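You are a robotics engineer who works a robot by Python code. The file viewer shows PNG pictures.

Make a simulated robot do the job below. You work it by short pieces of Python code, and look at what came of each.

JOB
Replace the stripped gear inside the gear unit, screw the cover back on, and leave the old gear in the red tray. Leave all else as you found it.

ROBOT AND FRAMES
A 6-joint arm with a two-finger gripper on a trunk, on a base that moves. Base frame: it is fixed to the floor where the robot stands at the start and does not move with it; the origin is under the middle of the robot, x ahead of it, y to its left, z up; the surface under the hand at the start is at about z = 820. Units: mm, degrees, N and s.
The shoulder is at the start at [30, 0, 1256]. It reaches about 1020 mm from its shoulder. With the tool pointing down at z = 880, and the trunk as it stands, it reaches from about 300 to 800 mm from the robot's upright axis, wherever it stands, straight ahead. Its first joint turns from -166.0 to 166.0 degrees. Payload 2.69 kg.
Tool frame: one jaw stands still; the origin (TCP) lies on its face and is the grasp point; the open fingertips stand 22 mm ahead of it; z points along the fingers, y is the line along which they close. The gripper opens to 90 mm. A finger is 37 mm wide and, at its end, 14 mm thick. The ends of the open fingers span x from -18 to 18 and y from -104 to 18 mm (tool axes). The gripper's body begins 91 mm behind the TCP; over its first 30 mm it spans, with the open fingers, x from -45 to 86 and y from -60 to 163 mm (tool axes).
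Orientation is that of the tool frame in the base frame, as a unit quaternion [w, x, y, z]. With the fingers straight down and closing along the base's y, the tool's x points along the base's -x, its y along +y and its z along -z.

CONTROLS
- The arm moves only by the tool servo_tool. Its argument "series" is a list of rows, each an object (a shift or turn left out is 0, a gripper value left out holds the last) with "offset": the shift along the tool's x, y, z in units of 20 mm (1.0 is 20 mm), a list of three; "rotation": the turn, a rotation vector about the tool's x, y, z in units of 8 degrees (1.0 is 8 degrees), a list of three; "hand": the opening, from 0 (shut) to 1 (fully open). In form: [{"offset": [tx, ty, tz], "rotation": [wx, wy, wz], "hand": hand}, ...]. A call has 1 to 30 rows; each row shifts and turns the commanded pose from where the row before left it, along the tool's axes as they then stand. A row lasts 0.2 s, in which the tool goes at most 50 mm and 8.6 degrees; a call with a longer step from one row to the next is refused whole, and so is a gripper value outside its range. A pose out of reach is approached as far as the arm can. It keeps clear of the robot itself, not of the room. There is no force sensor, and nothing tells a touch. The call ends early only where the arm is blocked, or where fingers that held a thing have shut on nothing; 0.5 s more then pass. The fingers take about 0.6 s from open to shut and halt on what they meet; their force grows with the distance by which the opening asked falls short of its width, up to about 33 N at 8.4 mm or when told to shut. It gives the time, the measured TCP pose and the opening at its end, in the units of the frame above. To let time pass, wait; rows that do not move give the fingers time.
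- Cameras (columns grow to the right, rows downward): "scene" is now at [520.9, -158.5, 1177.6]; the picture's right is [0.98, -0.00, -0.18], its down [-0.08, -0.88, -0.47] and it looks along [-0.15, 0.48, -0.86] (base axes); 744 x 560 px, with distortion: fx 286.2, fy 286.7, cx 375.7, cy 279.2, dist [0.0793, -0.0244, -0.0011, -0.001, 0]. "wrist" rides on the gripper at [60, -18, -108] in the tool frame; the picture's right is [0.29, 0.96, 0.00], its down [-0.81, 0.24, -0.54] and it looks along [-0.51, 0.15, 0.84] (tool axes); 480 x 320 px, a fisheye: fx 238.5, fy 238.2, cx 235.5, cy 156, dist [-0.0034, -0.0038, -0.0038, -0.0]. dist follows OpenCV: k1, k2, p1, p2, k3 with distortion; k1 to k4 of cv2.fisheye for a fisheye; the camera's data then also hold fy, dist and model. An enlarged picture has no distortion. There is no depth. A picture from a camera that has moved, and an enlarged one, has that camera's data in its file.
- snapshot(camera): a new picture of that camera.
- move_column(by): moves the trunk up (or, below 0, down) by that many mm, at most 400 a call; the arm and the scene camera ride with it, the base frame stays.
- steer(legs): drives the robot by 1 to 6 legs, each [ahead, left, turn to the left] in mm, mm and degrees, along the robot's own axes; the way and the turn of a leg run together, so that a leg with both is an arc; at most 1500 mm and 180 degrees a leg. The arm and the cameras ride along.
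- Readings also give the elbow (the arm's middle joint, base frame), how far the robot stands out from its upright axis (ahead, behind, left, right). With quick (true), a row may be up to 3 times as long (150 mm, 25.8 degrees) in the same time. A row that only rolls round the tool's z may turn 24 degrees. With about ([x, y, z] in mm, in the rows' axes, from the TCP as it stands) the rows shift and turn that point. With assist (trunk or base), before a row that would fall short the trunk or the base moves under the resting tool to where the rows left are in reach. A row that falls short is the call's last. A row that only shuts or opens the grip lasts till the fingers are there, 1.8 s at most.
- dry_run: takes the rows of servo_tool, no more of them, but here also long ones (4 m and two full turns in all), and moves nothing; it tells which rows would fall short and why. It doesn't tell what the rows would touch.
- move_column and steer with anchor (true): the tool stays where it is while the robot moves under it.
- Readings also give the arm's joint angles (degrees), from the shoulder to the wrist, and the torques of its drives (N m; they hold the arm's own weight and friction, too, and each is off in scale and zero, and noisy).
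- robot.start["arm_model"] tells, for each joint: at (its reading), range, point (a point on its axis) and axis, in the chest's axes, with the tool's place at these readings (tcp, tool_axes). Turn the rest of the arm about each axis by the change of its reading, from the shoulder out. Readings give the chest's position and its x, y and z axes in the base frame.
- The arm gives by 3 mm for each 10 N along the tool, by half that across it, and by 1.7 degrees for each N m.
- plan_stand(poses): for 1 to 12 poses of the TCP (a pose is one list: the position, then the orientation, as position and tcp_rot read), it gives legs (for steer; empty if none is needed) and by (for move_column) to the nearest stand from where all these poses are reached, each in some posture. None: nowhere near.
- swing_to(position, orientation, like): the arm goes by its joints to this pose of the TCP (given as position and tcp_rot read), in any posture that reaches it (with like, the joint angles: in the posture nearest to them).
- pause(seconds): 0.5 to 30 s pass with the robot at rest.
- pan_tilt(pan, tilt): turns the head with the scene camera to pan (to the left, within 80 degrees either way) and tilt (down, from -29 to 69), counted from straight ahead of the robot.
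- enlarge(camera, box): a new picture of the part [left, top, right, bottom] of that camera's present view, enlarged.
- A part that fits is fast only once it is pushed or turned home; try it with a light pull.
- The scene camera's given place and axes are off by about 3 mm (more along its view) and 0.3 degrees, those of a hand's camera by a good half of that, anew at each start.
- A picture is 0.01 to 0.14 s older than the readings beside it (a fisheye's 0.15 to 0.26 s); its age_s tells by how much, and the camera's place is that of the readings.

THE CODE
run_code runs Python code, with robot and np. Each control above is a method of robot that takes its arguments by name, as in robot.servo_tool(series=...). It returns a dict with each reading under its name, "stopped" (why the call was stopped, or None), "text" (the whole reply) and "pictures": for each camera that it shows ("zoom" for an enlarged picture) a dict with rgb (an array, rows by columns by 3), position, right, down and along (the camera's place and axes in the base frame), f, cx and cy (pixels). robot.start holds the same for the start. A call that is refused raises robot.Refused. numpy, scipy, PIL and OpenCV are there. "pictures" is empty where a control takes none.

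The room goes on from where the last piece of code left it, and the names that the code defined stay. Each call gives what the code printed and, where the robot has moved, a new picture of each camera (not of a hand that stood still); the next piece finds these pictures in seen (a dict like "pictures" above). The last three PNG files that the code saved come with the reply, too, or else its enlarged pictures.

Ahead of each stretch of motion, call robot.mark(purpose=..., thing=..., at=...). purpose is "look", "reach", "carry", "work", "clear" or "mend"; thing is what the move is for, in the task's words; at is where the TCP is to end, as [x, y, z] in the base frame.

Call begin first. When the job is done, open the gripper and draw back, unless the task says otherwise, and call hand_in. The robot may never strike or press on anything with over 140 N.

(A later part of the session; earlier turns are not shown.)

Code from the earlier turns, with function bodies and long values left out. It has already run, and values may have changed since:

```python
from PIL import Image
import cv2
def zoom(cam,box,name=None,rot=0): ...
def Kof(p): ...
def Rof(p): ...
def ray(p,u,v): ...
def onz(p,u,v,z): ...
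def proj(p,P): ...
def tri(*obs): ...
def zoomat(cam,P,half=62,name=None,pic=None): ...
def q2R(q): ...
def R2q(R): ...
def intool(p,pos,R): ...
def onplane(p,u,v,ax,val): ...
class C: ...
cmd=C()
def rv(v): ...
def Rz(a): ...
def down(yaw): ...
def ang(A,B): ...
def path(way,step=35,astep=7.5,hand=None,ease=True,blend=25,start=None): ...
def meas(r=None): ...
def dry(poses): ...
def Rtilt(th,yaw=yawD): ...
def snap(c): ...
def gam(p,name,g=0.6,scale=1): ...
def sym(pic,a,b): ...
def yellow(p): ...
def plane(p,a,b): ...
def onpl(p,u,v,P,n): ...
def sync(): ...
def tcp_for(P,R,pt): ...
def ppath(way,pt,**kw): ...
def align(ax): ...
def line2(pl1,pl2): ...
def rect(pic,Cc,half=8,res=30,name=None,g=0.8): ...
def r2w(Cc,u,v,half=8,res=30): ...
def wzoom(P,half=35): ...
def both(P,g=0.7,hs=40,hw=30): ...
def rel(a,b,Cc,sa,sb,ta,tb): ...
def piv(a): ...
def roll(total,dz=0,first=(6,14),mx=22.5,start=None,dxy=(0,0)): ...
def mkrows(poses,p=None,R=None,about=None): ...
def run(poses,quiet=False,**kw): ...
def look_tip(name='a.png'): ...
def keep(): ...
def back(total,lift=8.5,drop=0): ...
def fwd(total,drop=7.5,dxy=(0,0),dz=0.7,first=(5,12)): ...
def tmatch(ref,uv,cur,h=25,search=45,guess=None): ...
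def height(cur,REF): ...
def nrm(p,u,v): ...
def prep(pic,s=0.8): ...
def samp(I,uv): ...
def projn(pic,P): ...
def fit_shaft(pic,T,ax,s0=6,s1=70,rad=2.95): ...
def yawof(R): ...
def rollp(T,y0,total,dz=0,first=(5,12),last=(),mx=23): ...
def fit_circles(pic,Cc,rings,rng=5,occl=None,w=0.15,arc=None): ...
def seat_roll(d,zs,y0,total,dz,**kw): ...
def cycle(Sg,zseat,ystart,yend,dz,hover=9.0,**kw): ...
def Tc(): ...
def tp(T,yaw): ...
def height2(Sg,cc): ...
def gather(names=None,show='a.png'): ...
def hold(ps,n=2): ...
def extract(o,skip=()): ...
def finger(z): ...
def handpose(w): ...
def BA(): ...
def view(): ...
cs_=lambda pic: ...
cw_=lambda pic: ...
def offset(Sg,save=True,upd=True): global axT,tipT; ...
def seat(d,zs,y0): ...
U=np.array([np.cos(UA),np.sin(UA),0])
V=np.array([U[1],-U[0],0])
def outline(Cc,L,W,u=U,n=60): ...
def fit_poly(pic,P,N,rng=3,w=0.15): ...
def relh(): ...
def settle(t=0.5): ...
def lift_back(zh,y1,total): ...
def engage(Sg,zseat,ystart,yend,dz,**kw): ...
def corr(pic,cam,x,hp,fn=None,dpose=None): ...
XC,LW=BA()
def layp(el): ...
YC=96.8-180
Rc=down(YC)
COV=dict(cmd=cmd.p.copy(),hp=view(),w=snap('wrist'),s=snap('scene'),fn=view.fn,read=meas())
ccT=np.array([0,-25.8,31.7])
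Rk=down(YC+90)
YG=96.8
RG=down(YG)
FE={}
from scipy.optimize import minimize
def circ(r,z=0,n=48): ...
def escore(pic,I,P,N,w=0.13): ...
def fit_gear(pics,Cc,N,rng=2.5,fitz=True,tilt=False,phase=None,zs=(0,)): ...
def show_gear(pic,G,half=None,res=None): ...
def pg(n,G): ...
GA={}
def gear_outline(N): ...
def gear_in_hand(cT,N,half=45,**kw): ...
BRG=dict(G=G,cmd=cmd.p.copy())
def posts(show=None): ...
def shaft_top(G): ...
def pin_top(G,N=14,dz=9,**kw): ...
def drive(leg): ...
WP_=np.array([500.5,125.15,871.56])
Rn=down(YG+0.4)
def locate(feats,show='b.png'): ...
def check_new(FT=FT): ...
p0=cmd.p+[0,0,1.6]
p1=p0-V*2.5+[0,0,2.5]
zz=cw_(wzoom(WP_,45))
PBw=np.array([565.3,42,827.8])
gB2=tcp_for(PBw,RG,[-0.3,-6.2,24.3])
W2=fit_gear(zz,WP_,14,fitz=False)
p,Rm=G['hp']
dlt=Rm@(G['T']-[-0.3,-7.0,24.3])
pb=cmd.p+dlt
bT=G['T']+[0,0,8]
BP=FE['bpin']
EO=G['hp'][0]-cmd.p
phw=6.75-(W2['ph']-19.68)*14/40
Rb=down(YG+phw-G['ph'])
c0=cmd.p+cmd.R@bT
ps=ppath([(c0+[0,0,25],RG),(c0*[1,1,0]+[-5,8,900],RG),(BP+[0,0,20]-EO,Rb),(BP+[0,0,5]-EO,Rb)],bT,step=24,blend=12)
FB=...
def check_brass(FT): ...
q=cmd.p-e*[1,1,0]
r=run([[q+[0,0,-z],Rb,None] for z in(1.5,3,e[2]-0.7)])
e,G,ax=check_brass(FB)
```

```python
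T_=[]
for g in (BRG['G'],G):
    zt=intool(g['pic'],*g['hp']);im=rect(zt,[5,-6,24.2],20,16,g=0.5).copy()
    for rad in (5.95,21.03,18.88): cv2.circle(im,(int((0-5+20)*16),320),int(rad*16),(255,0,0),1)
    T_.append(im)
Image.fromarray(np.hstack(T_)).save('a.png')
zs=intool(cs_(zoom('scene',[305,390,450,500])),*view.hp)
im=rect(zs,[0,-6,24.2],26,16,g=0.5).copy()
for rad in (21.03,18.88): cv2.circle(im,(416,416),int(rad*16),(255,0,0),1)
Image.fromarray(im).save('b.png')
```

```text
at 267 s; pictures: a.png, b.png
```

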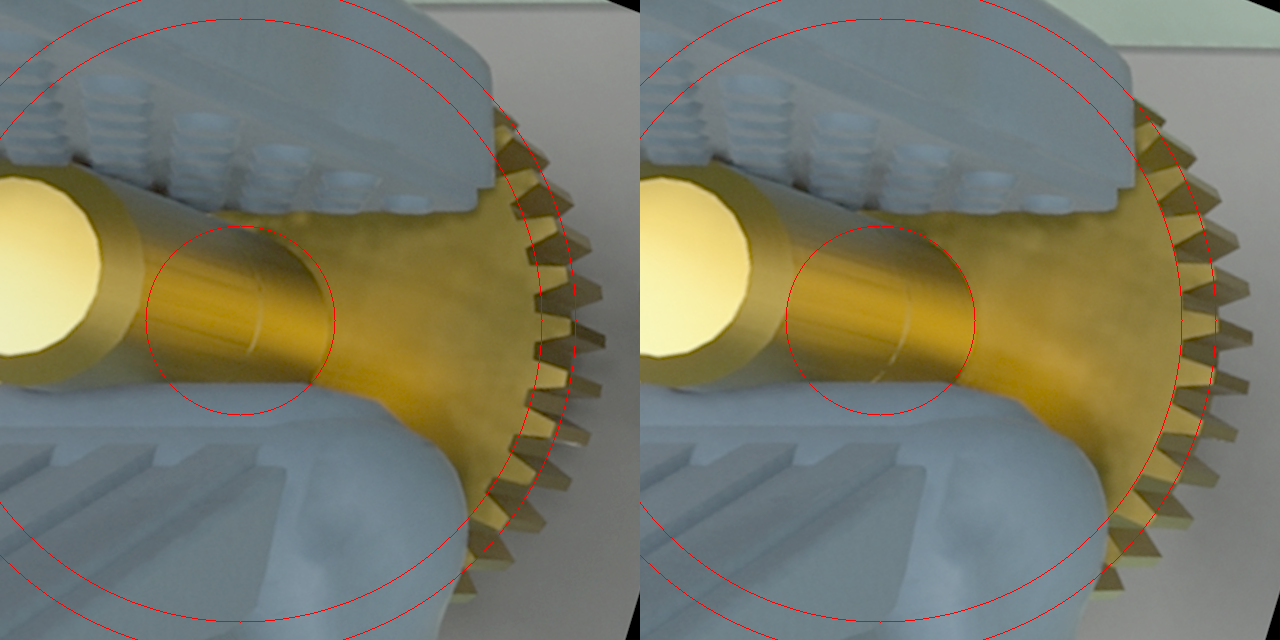

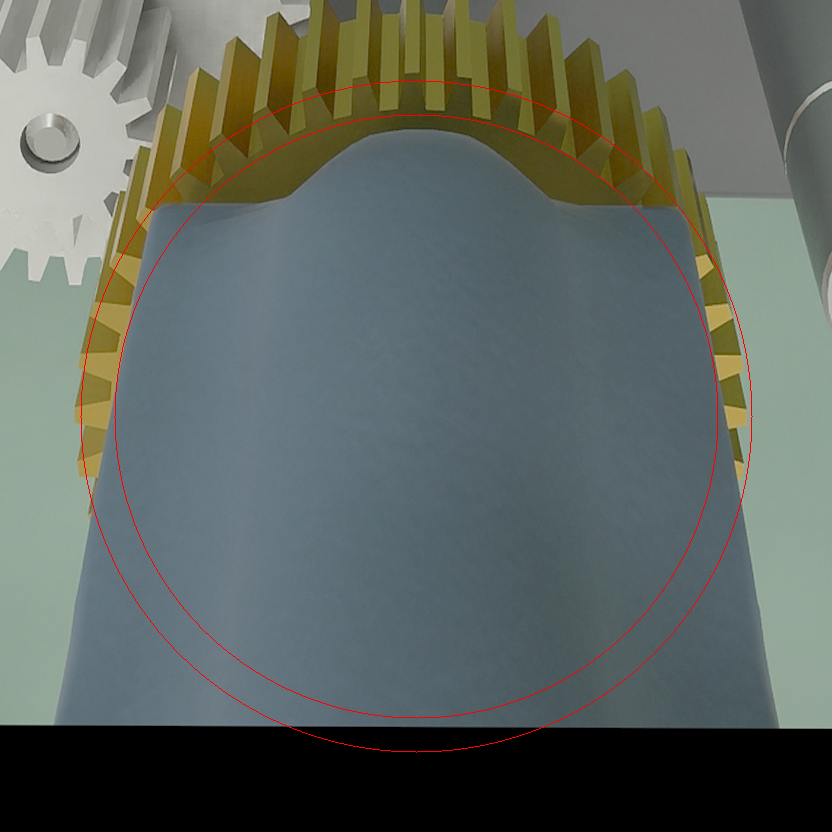

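```python
q=cmd.p+[-0.55,0,0]
r=run([[q+[0,0,-z],Rb,None] for z in(0.3,1.5,3,4.5,5.5)]);settle()
e,G,ax=check_brass(FB)
```

```text
t 268.3 pos [498.6  95.4 909. ] err [ 1.77 -1.06 -0.24] aerr [-0.09  0.08  0.12] gap 10.7 q [-44.5, 49.9, 0.0, 109.7, 0.2, 20.3, -51.2] tau [-1.03, -28.31, 0.44, -5.43, -0.17, -0.24, -0.25]
gear [503.6   97.58 883.47] ph 7.08 sc 0.70 axis [ 1.5  -0.28]
  in tool [-0.28 -5.74 25.42]
  shaft top in tool [-0.55 -5.54  0.62] 2.7162974
  shift [ 0.04 -0.74  0.1   0.13  0.01  0.07] res [0.11 0.05 0.1  0.08]
bottom - pin top [-0.27 -0.14 -4.9 ] tilt [-0.39  0.54] phase 7.01
at 269 s; pictures: scene, wrist, b.png, a.png
```

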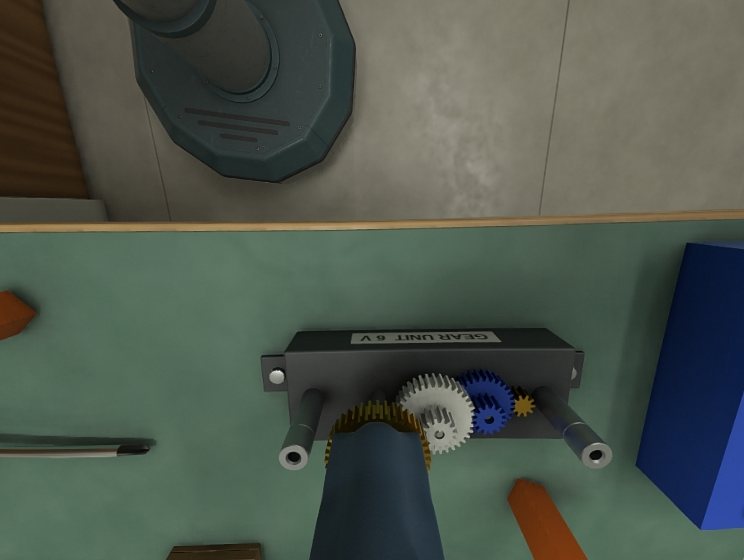

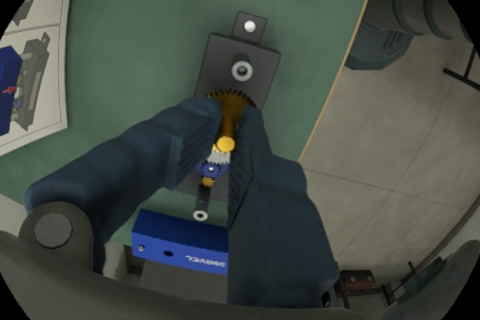

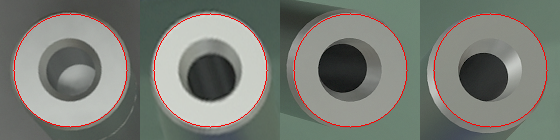

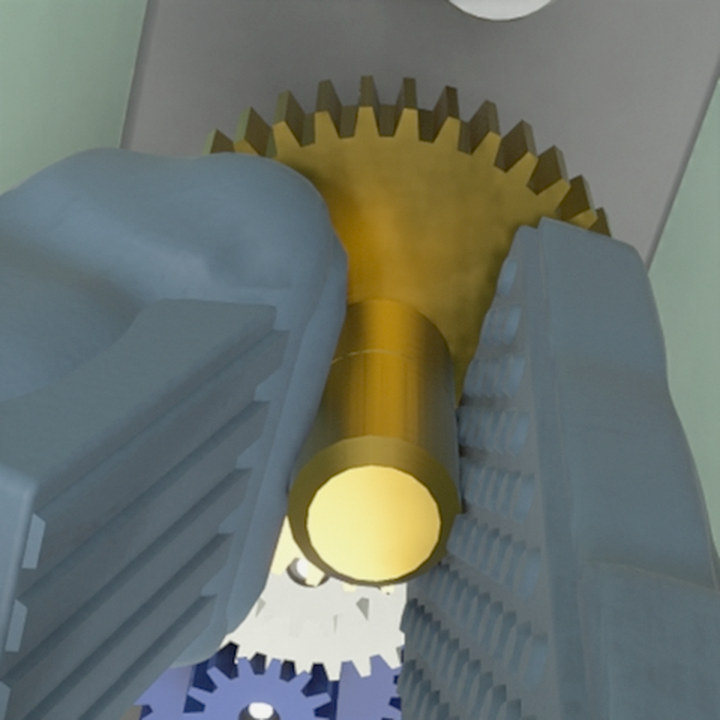

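```python
q=cmd.p.copy()
robot.mark(purpose='work',thing='brass output gear',at=[498,97,895.5])
r=run([[q+[0,0,-z],Rb,None] for z in(2,4,6.5,9.5,12,14)]);settle()
e,G,ax=check_brass(FB)
```

```text
t 270.3 pos [498.4  96.  896.6] err [ 1.57 -0.46  1.36] aerr [-0.09  0.08  0.12] gap 10.7 q [-44.5, 51.6, 0.0, 109.1, 0.3, 19.2, -51.3] tau [-0.69, -29.5, 0.21, -3.8, 0.0, -0.23, -0.19]
gear [504.61  98.57 871.86] ph 5.90 sc 0.81 axis [-0.2  -1.09]
  in tool [-0.23 -6.17 24.77]
  shaft top in tool [-0.18 -5.64 -0.03] 2.8959646
  shift [0.68 0.34 0.95 0.2  0.01 0.04] res [0.13 0.05 0.1  0.1 ]
bottom - pin top [  0.22  -0.14 -17.33] tilt [-1.2  -0.35] phase 5.86
at 271 s; pictures: scene, wrist, b.png, a.png
```

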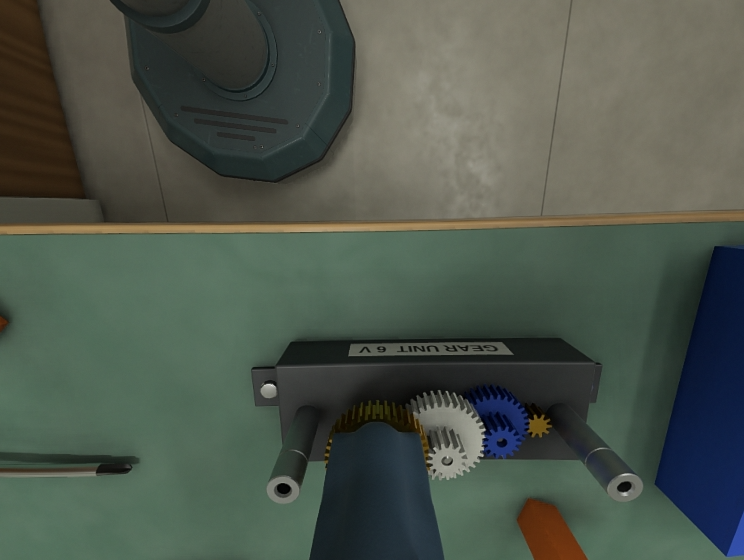

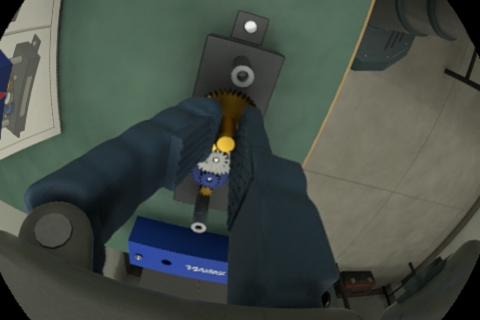

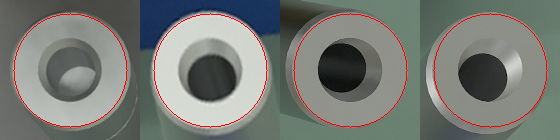

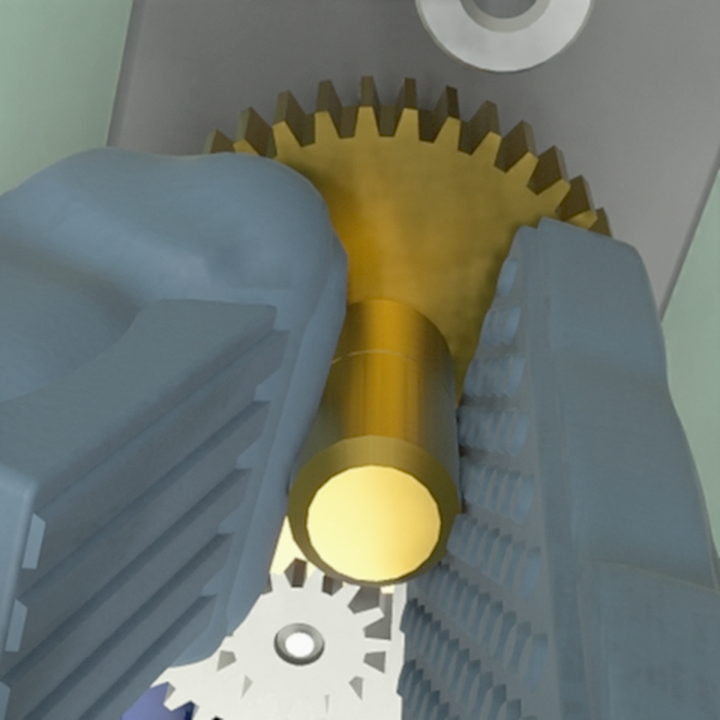

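```python
p0=cmd.p+[0,0,1.2];p1=p0-V*3+[0,0,3]
robot.mark(purpose='clear',thing='brass output gear',at=(p1+[0,0,46]).tolist())
r=run([[p0,Rb,0.2],[p0+[0,0,.3],Rb,0.36],[p0+[0,0,.6],Rb,None],[p1,Rb,None],[p1+[0,0,10],Rb,None],[p1-V+[0,0,28],Rb,0.6],[p1-V*2+[0,0,46],Rb,None]],quiet=True);settle()
view();f,x=locate(FB,None)
for n,N in(('brass',40),('wpin',14),('wwheel',36),('bpin',14)):
    P=GA[n]['c']+x[:3];qs=(cs_(zoomat('scene',P,60)),cw_(wzoom(P,36)));g=fit_gear(qs,P,N);print(n,f(g['c'])-GA[n]['c'],round(g['ph']-x[5]-GA[n]['ph'],2),round(g['sc'],2))
gam(cs_(zoom('scene',[320,335,510,445])),'a.png',0.6,1.3);gam(wzoom([501,118,870],50),'b.png',0.7,1.6)
```

```text
shift [-0.04  0.19  0.82  0.05  0.01  0.03] res [0.05 0.02 0.12 0.03]
brass [ 0.34 -0.08 -0.21] -0.79 1.91
wpin [ 0.19  0.13 -0.28] 2.39 1.79
wwheel [ 0.12  0.02 -0.11] -0.26 1.65
bpin [ 0.09  0.15 -0.25] -0.03 1.69
at 273 s; pictures: scene, wrist, a.png, b.png
```

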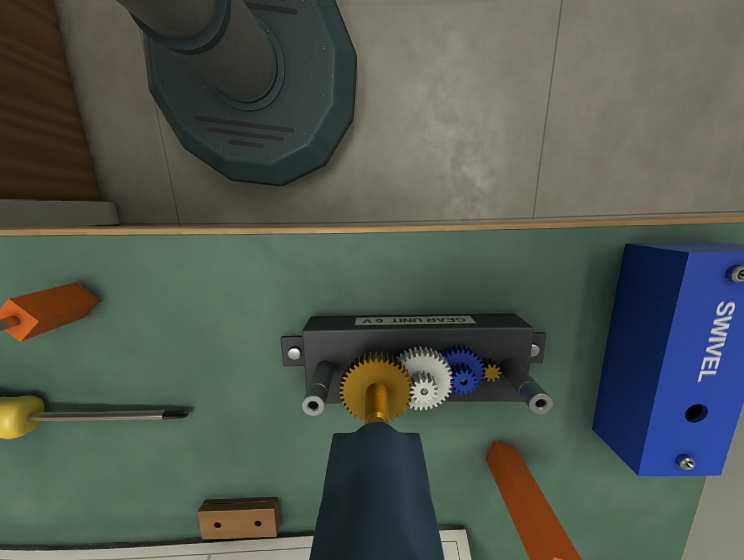

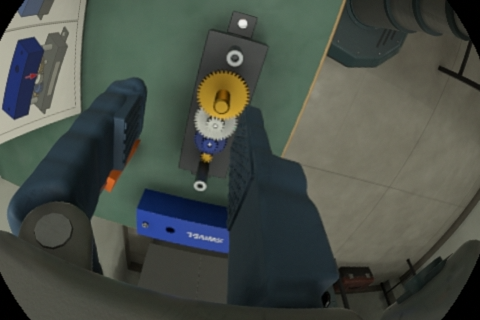

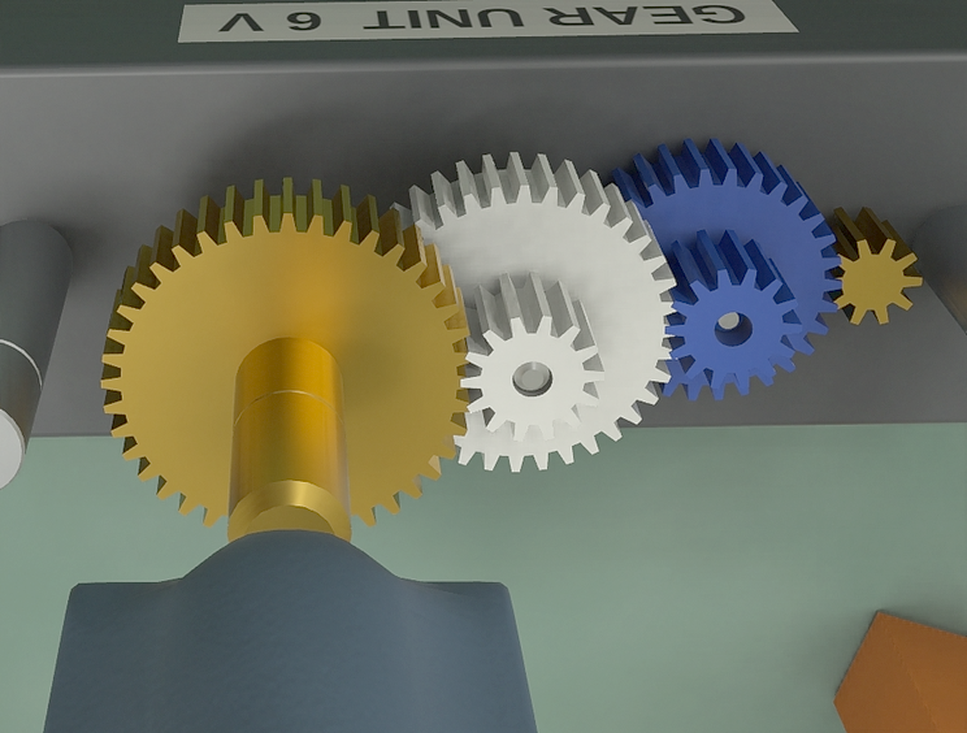

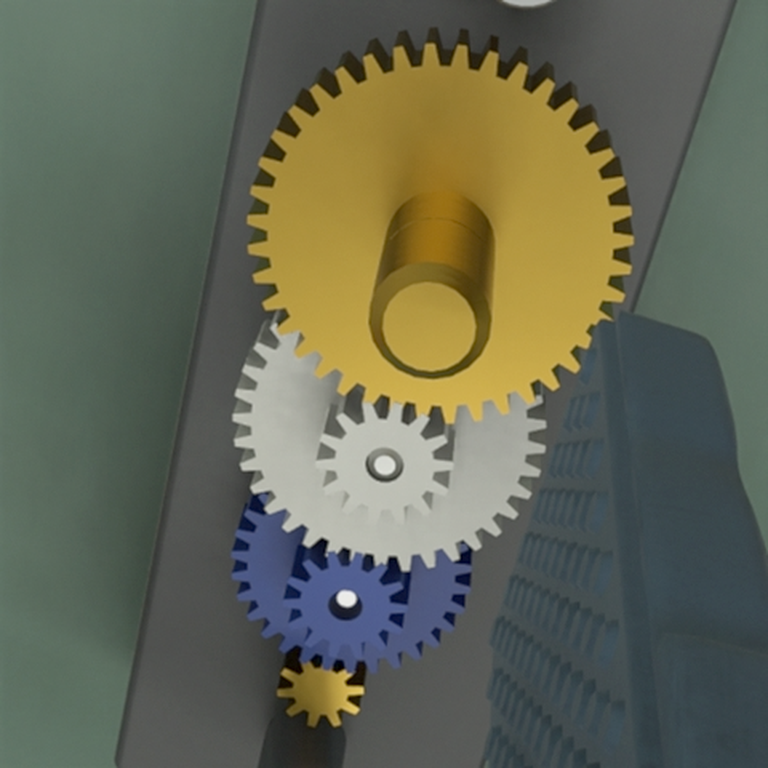

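```python
gK=COV['park'][2][0].copy();EO=np.array([1.5,-1,0.3]);pre=gK+U*5+[0,0,50]-EO
robot.mark(purpose='reach',thing='cover',at=gK.tolist())
ps=path([([470,190,965],down(55)),(pre+[0,-8,35],down(10)),(pre,Rk)],astep=8.3,step=35,hand=0.75,blend=18);dry(ps)
r=run(ps);settle();p,Rm=view()
def fit_cover(pics,C0,yaw0,rng=4):
    Is=[prep(q) for q in pics];P_,N_=outline(np.zeros(3),143.3,51.7,np.array([1.,0,0]));R0=Rz(yaw0)
    c,s=fit_poly(pics[-1],P_@R0.T+C0,N_@R0.T,rng,w=0.3);C0=C0+c;K=[]
    for q in pics:
        uv=proj(q,P_@R0.T+C0);h,w=q['rgb'].shape[:2];K.append((uv[:,0]>8)&(uv[:,0]<w-8)&(uv[:,1]>8)&(uv[:,1]<h-8))
    o=pics[-1]['position'];sl=(C0-o)/(C0-o)[2]
    def un(x): return C0+[x[0],x[1],0]+sl*x[2]*2,rv([x[3],x[4],x[5]*.7])@R0
    x=np.zeros(6)
    for w,sz in((.9,.6),(.4,.3),(.15,.1),(.15,.05)):
        def f(x):
            c,R=un(x);return -np.mean([escore(q,I,c+P_[k]@R.T,N_[k]@R.T,w) for q,I,k in zip(pics,Is,K)])+0.01*(x[3]**2+x[4]**2)
        x=minimize(f,x,method='Nelder-Mead',options=dict(initial_simplex=np.vstack([x,x+np.eye(6)*sz]),xatol=.003,fatol=1e-4,maxfev=900)).x
    c,R=un(x);t=[]
    for q in pics:
        im=((q['rgb']/255.)**.7*255).astype(np.uint8)
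        for uv in proj(q,P_@R.T+c): cv2.circle(im,tuple(uv.round().astype(int).tolist()),1,(255,0,0),-1)
        t.append(cv2.resize(im,(int(im.shape[1]*400/im.shape[0]),400),interpolation=cv2.INTER_AREA))
    Image.fromarray(np.hstack(t)).save('a.png');return c,R,-f(x)
C0=np.array([478,287.5,860.3])
pics=[cs_(zoomat('scene',C0+V*s*58,70)) for s in(-1,1)]+[cw_(zoom('wrist',[125,15,285,200]))]
c,R,s=fit_cover(pics,C0,6.8);print(c,ang(Rz(6.8),R),s,Rm.T@(c-p),yawof(Rm))
```

```text
every row is in reach
t 276.5 pos [475.3 316.6 903. ] err [ 2.49 -2.46  1.  ] aerr [ 0.32  0.36 -0.08] gap 67.9 q [-59.6, 64.7, 0.0, 72.9, 0.2, 42.6, 53.0] tau [-1.91, -35.32, 0.4, -8.35, -0.05, -0.23, -0.17]
[478.63 288.32 859.74] [-0.31 -0.04  0.22] 1.2519287980185578 [ -0.75 -29.27  42.61] 6.892342570126826
at 277 s; pictures: scene, wrist, a.png
```

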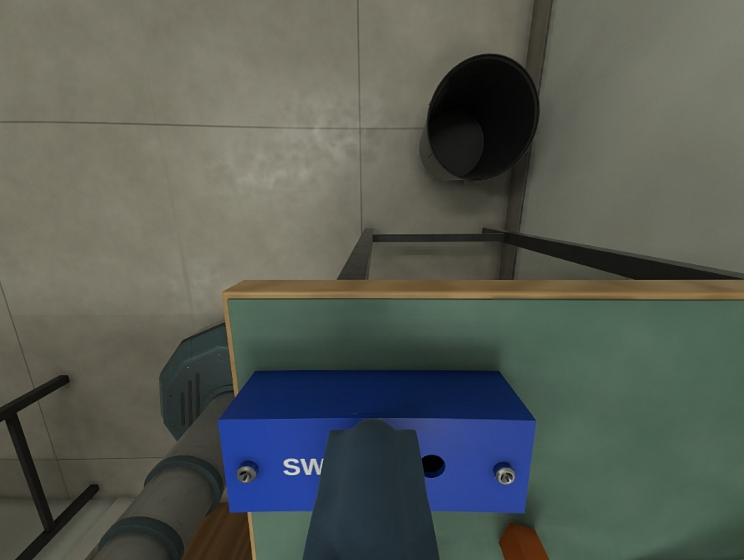

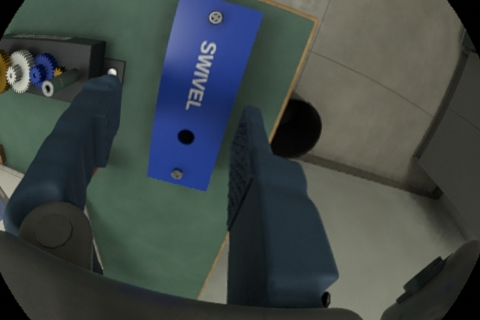

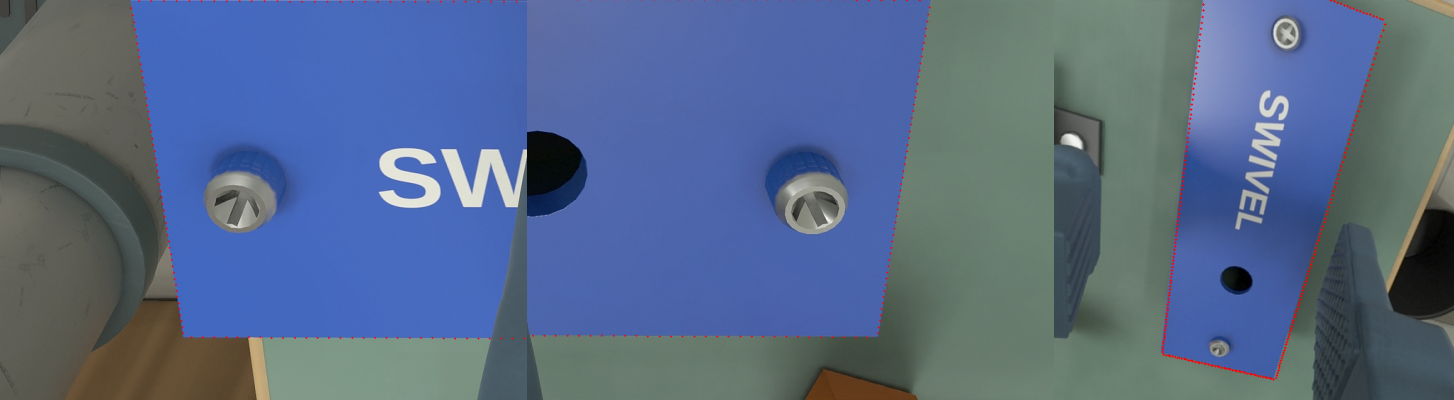

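```python
dlt=Rm@(Rm.T@(c-p)-[-0.3,-27.2,-8.4]);pk=cmd.p+dlt
r=run([[cmd.p+dlt*[0,0,.2],Rk,None],[cmd.p+dlt*[.3,.3,.55],Rk,None],[cmd.p+dlt*[.7,.7,.87],Rk,None],[pk,Rk,None],[pk,Rk,0.6],[pk,Rk,0.4],[pk,Rk,None]])
assert 50<r['finger_gap']<53
CCm=(FE['post1']+FE['post2'])/2;print(CCm);c0=cmd.p+cmd.R@ccT;EO=np.array([1.5,-0.5,0.3])
ps=ppath([(c0*[1,1,0]+[0,0,912],Rk),([470,200,920],down(YC+45)),(np.r_[CCm[:2],918]-EO,Rc)],ccT,step=26,astep=7.5,blend=18)
robot.mark(purpose='carry',thing='cover',at=[526.5,127.4,877])
r=run(ps);settle();p,Rm=view()
FE['lm_h1']=LW['h1'];FE['lm_h2']=LW['h2'];FE['lm_p1']=LW['p1']
def cover_in_hand():
    p,Rm=view.hp;pics=[cs_(zoom('scene',b_)) for b_ in ([90,470,220,560],[525,470,655,560])]+[cw_(zoom('wrist',[115,130,235,250])),cw_(zoom('wrist',[140,0,300,110]))]
    c,R,s=fit_cover(pics,p+Rm@[-0.3,-25.85,-8.4],yawof(Rm)+180,2);print('cover',c,ang(Rz(96.8),R),round(s,2),'in tool',Rm.T@(c-p));return c,R
c,R=cover_in_hand();CT=(Rm.T@(c-p),Rm.T@R)
f,x=locate([('post1','s'),('post2','s')]);print('cover top - posts mid',f(c)-CCm,np.degrees(np.arctan2(*(FE['post2']-FE['post1'])[1::-1])))
```

```text
t 279.5 pos [475.1 315.8 851.7] err [ 1.82 -0.97  0.7 ] aerr [0.34 0.02 0.03] gap 51.6 q [-59.5, 70.2, 0.0, 70.3, -0.3, 39.5, 53.2] tau [-1.22, -36.11, -0.36, -8.25, 0.0, -0.1, -0.25]
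[500.73 124.31 882.04]
t 283.4 pos [526.9 126.6 948.8] err [ 2.05 -1.26 -0.6 ] aerr [ 0.43 -0.38 -0.01] gap 51.6 q [-44.7, 48.3, 0.0, 102.3, -0.1, 29.7, 128.3] tau [-1.86, -30.5, 0.49, -5.9, -0.15, -0.08, -0.14]
cover [500.99 125.89 956.16] [1.17 0.58 0.07] 1.78 in tool [  0.39 -25.8   -7.9 ]
  shift [-1.45  0.84 -0.87 -0.02 -0.   -0.02] res [0.01 0.01]
cover top - posts mid [ 1.72  0.71 74.99] 96.76803990565834
at 284 s; pictures: scene, wrist, a.png, b.png
```

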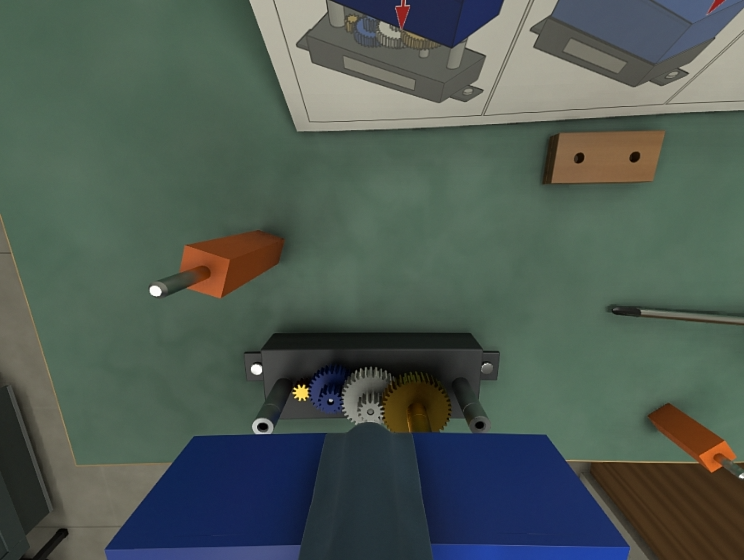

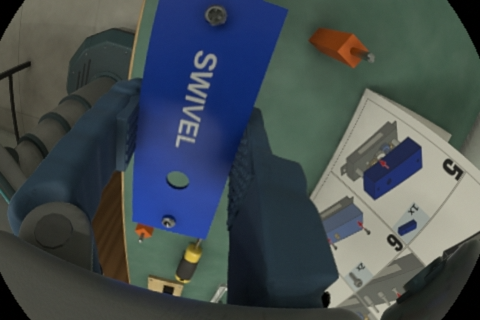

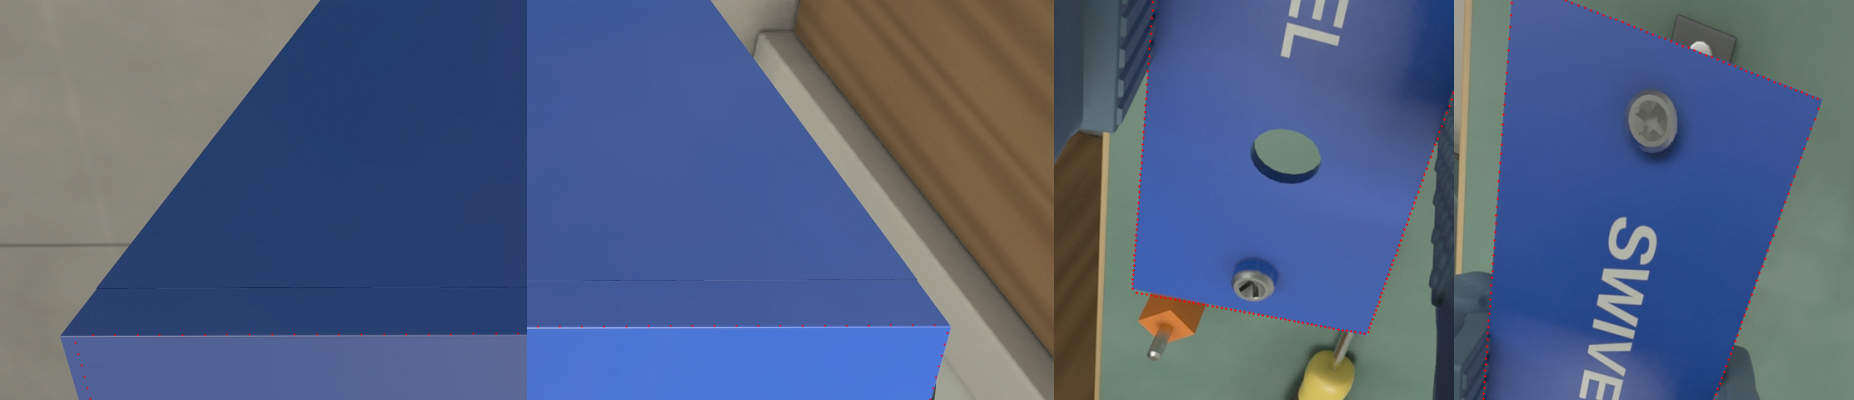

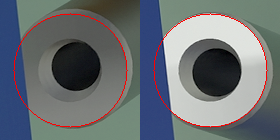

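```python
Rc2=Rc@rv([-0.25,0.35,0]);c0=cmd.p+cmd.R@ccT
ps=[[tcp_for(c0+[-0.8*k,-0.9*k,-z],Rc2,ccT),Rc2,None] for z,k in((6,.6),(18,1),(30,1),(39,1),(46,1),(51,1))]
r=run(ps);settle()
def base_edges():
    p,Rm=view();zs=[cs_(zoom('scene',b_)) for b_ in ([175,355,295,445],[455,355,575,445])];return zs
def base_model():
    # tab edges and the foot of the near long side, in unit axes (u along, v across), origin at the middle on the bench
    P=[];N=[]
    for s in(-1,1):
        for t in np.arange(40,70,1.): P.append([s*t,BW,0]);N.append([0,1,0])
        for t in np.arange(-2,9,.5): P.append([s*BT,t,2.6]);N.append([1,0,0])
        for t in np.arange(82,92,.5): P.append([s*t,TW,0]);N.append([0,1,0])
        for t in np.arange(3,22,.7): P.append([s*(BL-.3),BW-.3,t]);N.append([1,0,0])
    return np.array(P),np.array(N)
zs=base_edges()
Image.fromarray(((np.hstack([z['rgb'] for z in zs])/255.)**.6*255).astype(np.uint8)).save('a.png')
zw=cw_(zoom('wrist',[130,150,220,240]));gam(zw,'b.png',0.6,1.3)
```

```text
t 285.4 pos [525.  126.3 898.8] err [ 1.07 -0.45  0.29] aerr [ 0.17 -0.27 -0.26] gap 51.6 q [-44.7, 53.8, 0.0, 101.6, 0.0, 24.2, 128.0] tau [-2.16, -30.37, -0.45, -5.92, 0.03, -0.19, -0.13]
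at 286 s; pictures: scene, wrist, a.png, b.png
```

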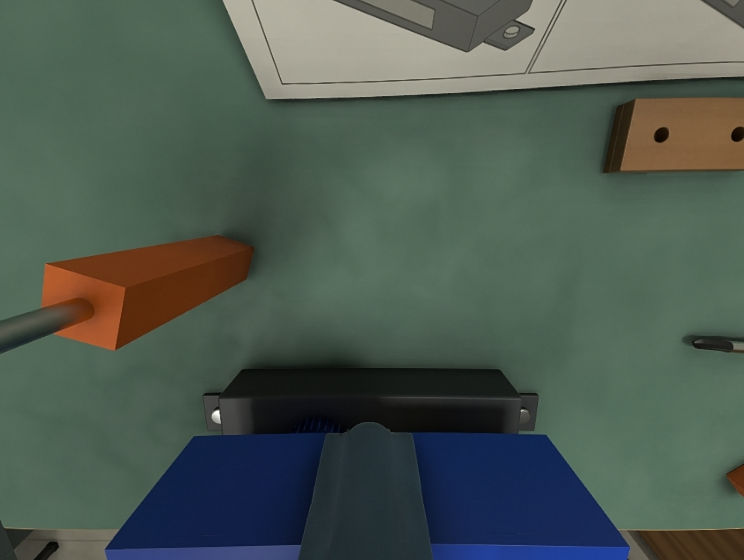

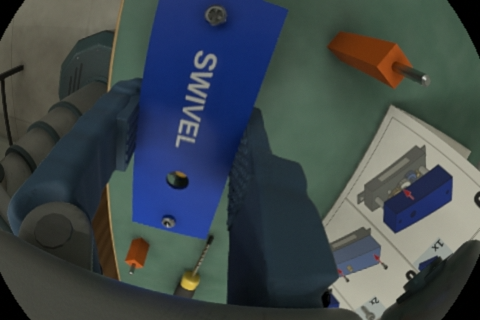

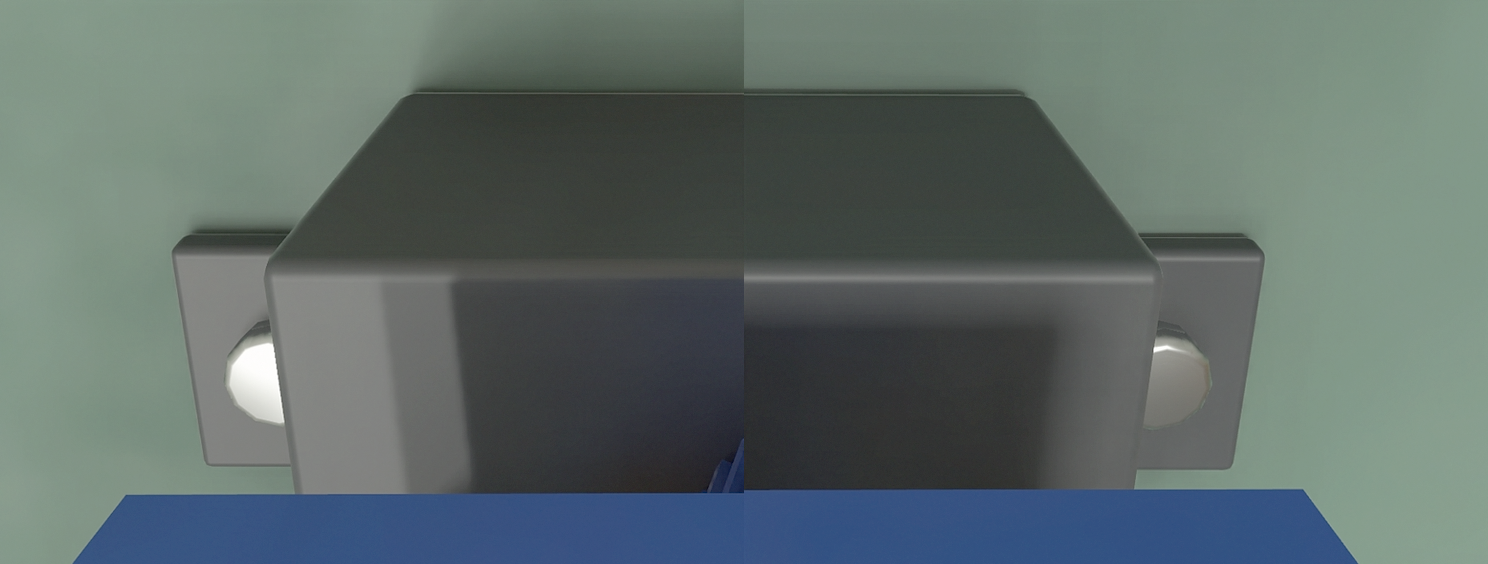

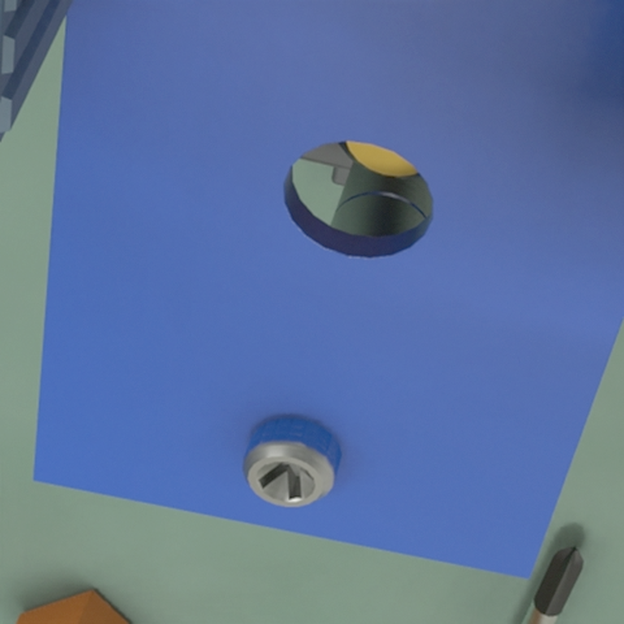

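```python
def two(zs,a,b,sep):
    o,d1=ray(zs[0],*a);_,d2=ray(zs[1],b[0]-744,b[1]);d1=d1/-d1[2];d2=d2/-d2[2];h=sep/np.linalg.norm(d1-d2);v=(d1-d2);return o+h*(d1+d2)/2,np.degrees(np.arctan2(v[1],v[0]))
sepT=np.linalg.norm(onz(COV['zs'][0],95,277,822.5)-onz(COV['zs'][1],1354-744,270,822.5));print(sepT)
UV=np.array([U,V,[0,0,1.]])
def crel(zs,t,c):
    T_,a1=two(zs,*t,sepT);C_,a2=two(zs,*c,143.5);print(UV@(C_-T_),round(a2-a1,2));return UV@(C_-T_),a2-a1
ref=crel(COV['zs'],((95,277),(1354,270)),((197,346),(1259,336)))
crel(COV['zs9'],((161.5,767-564),(1292,761-564)),((197,910-564),(1259,900-564)))
now=crel(zs,((173,254),(1264,257)),((126,495),(1303,490)))
print('offset u,v,z',now[0]-ref[0],now[1]-ref[1])
p,Rm=view.hp
hole,s=fit_circles(zw,p+Rm@[-26,-25.8,-8.2],[(6.3,0)],2);print('hole',hole,s)
rect(zw,[hole[0],hole[1],896.6],14,18,name='a.png',g=0.6);
```

```text
189.17273964965565
[-0.15 13.97 22.62] 0.09
[ 0.14 13.99 31.25] 0.06
[-0.02 13.24 43.22] 0.2
offset u,v,z [ 0.13 -0.73 20.6 ] 0.11123429698322695
hole [502.8   98.93 906.34] 1.6548798
at 286 s; pictures: a.png
```

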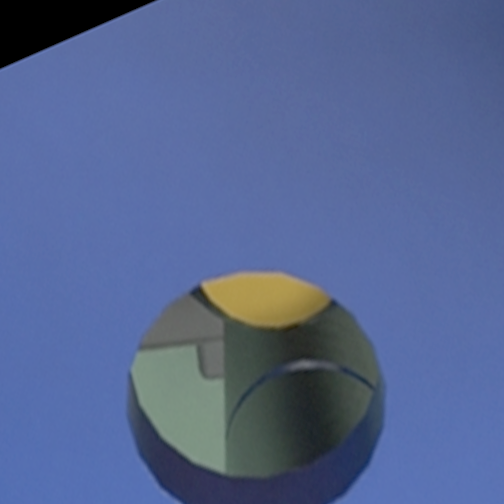

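```python
q=cmd.p+V*0.75
robot.mark(purpose='work',thing='cover',at=[526.5,127.4,877])
r=run([[q+[0,0,-z],Rc2,None] for z in(2,5,7.5,10,12.5,14)]);settle()
view();zs=[cs_(zoom('scene',b_)) for b_ in ([165,380,285,470],[465,380,585,470])]
Image.fromarray(((np.hstack([z['rgb'] for z in zs])/255.)**.6*255).astype(np.uint8)).save('a.png')
zw=cw_(zoom('wrist',[130,150,220,240]));zw2=cw_(zoom('wrist',[180,0,260,40]));Image.fromarray(((np.hstack([zw['rgb'],zw2['rgb']])/255.)**.6*255).astype(np.uint8)).save('b.png')
```

```text
t 287.3 pos [527.1 126.9 885.2] err [2.42 0.06 0.69] aerr [ 0.17 -0.27 -0.26] gap 51.6 q [-44.7, 55.6, 0.0, 100.8, 0.0, 23.3, 128.0] tau [-1.34, -31.71, 0.54, -4.68, -0.12, -0.15, -0.16]
at 288 s; pictures: scene, wrist, a.png, b.png
```

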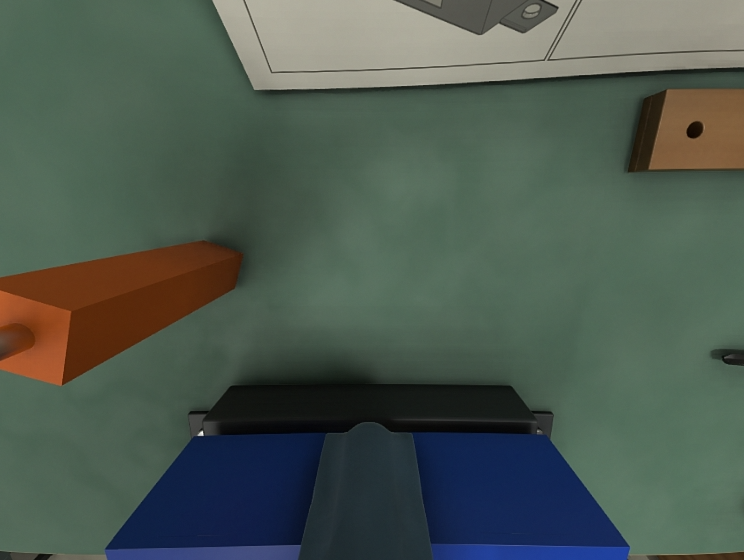

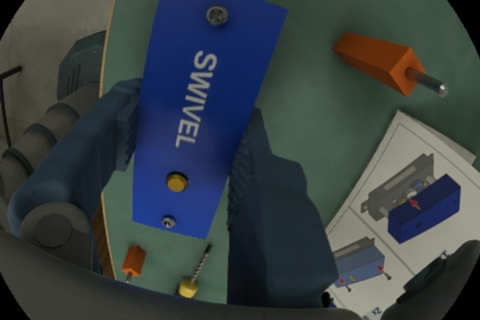

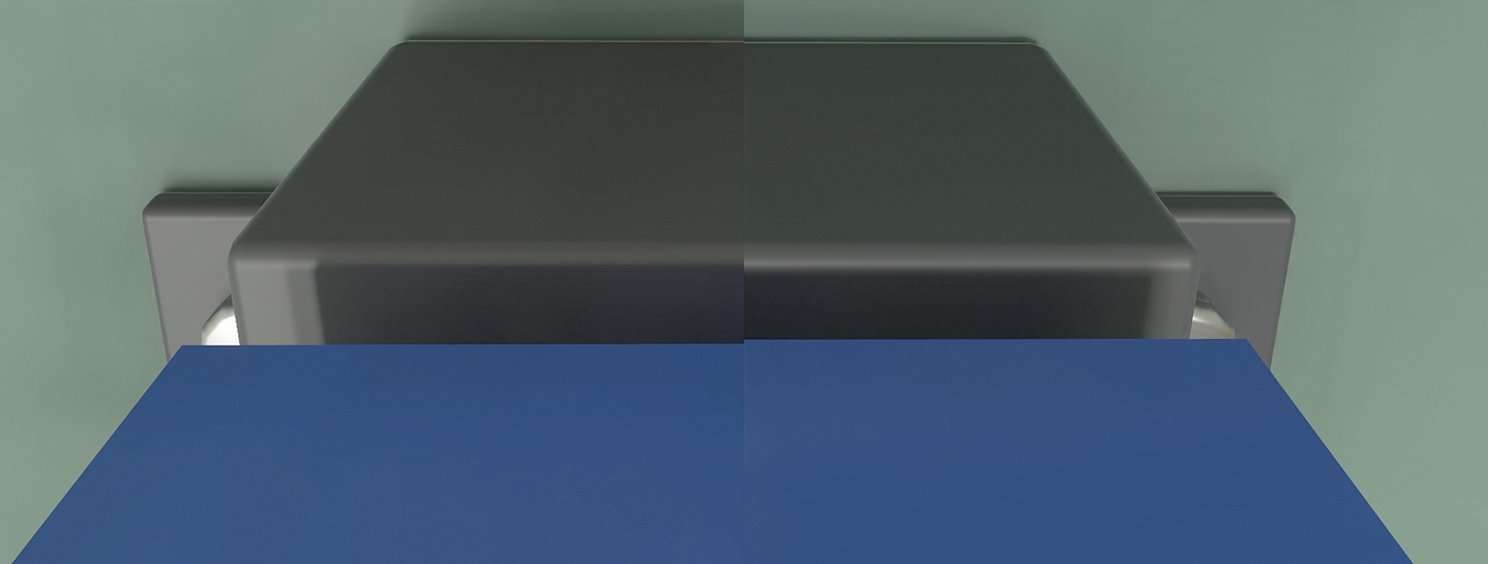

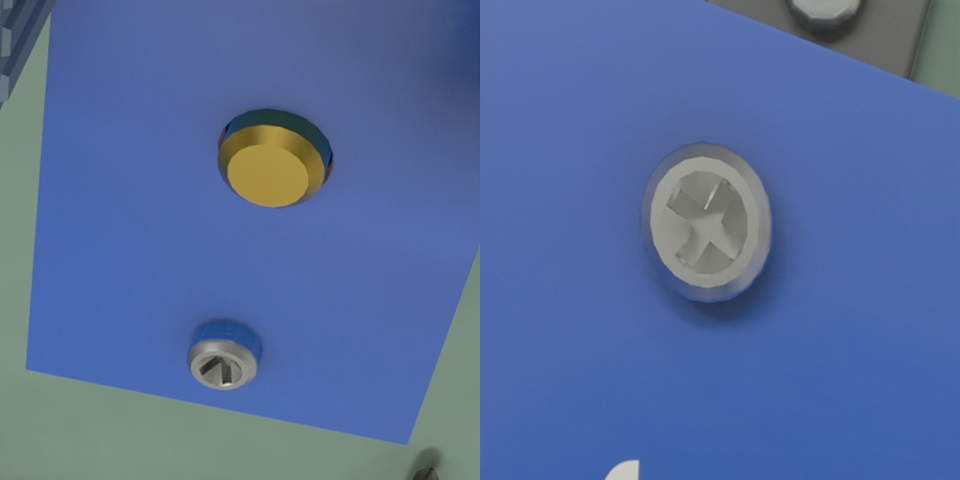

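```python
now=crel(zs,((142.5,214),(1295.5,217)),((181.5,346),(1246,339)));of=now[0]-ref[0];print('offset',of,now[1]-ref[1])
q=cmd.p-(U*of[0]+V*of[1])*0.7
r=run([[q+[0,0,-z],Rc2,None] for z in(1.5,3,4.2,5.4,6.6,of[2],of[2]+1.2)]);settle()
view();zs=[cs_(zoom('scene',b_)) for b_ in ([165,380,285,470],[465,380,585,470])]
Image.fromarray(((np.hstack([z['rgb'] for z in zs])/255.)**.6*255).astype(np.uint8)).save('a.png')
zw=cw_(zoom('wrist',[130,160,220,250]));zw2=cw_(zoom('wrist',[180,0,260,40]));Image.fromarray(((np.hstack([zw['rgb'],zw2['rgb']])/255.)**.6*255).astype(np.uint8)).save('b.png')
```

```text
[ 0.37 14.15 29.78] 0.26
offset [0.52 0.18 7.15] 0.17135218159761223
t 289.3 pos [526.8 125.5 878.2] err [ 2.21 -0.96  2.04] aerr [ 0.41 -0.34 -0.17] gap 51.6 q [-44.7, 56.5, 0.0, 100.3, 0.0, 23.1, 128.0] tau [-0.94, -28.61, 0.34, -4.61, -0.05, -0.42, 0.05]
at 290 s; pictures: scene, wrist, a.png, b.png
```

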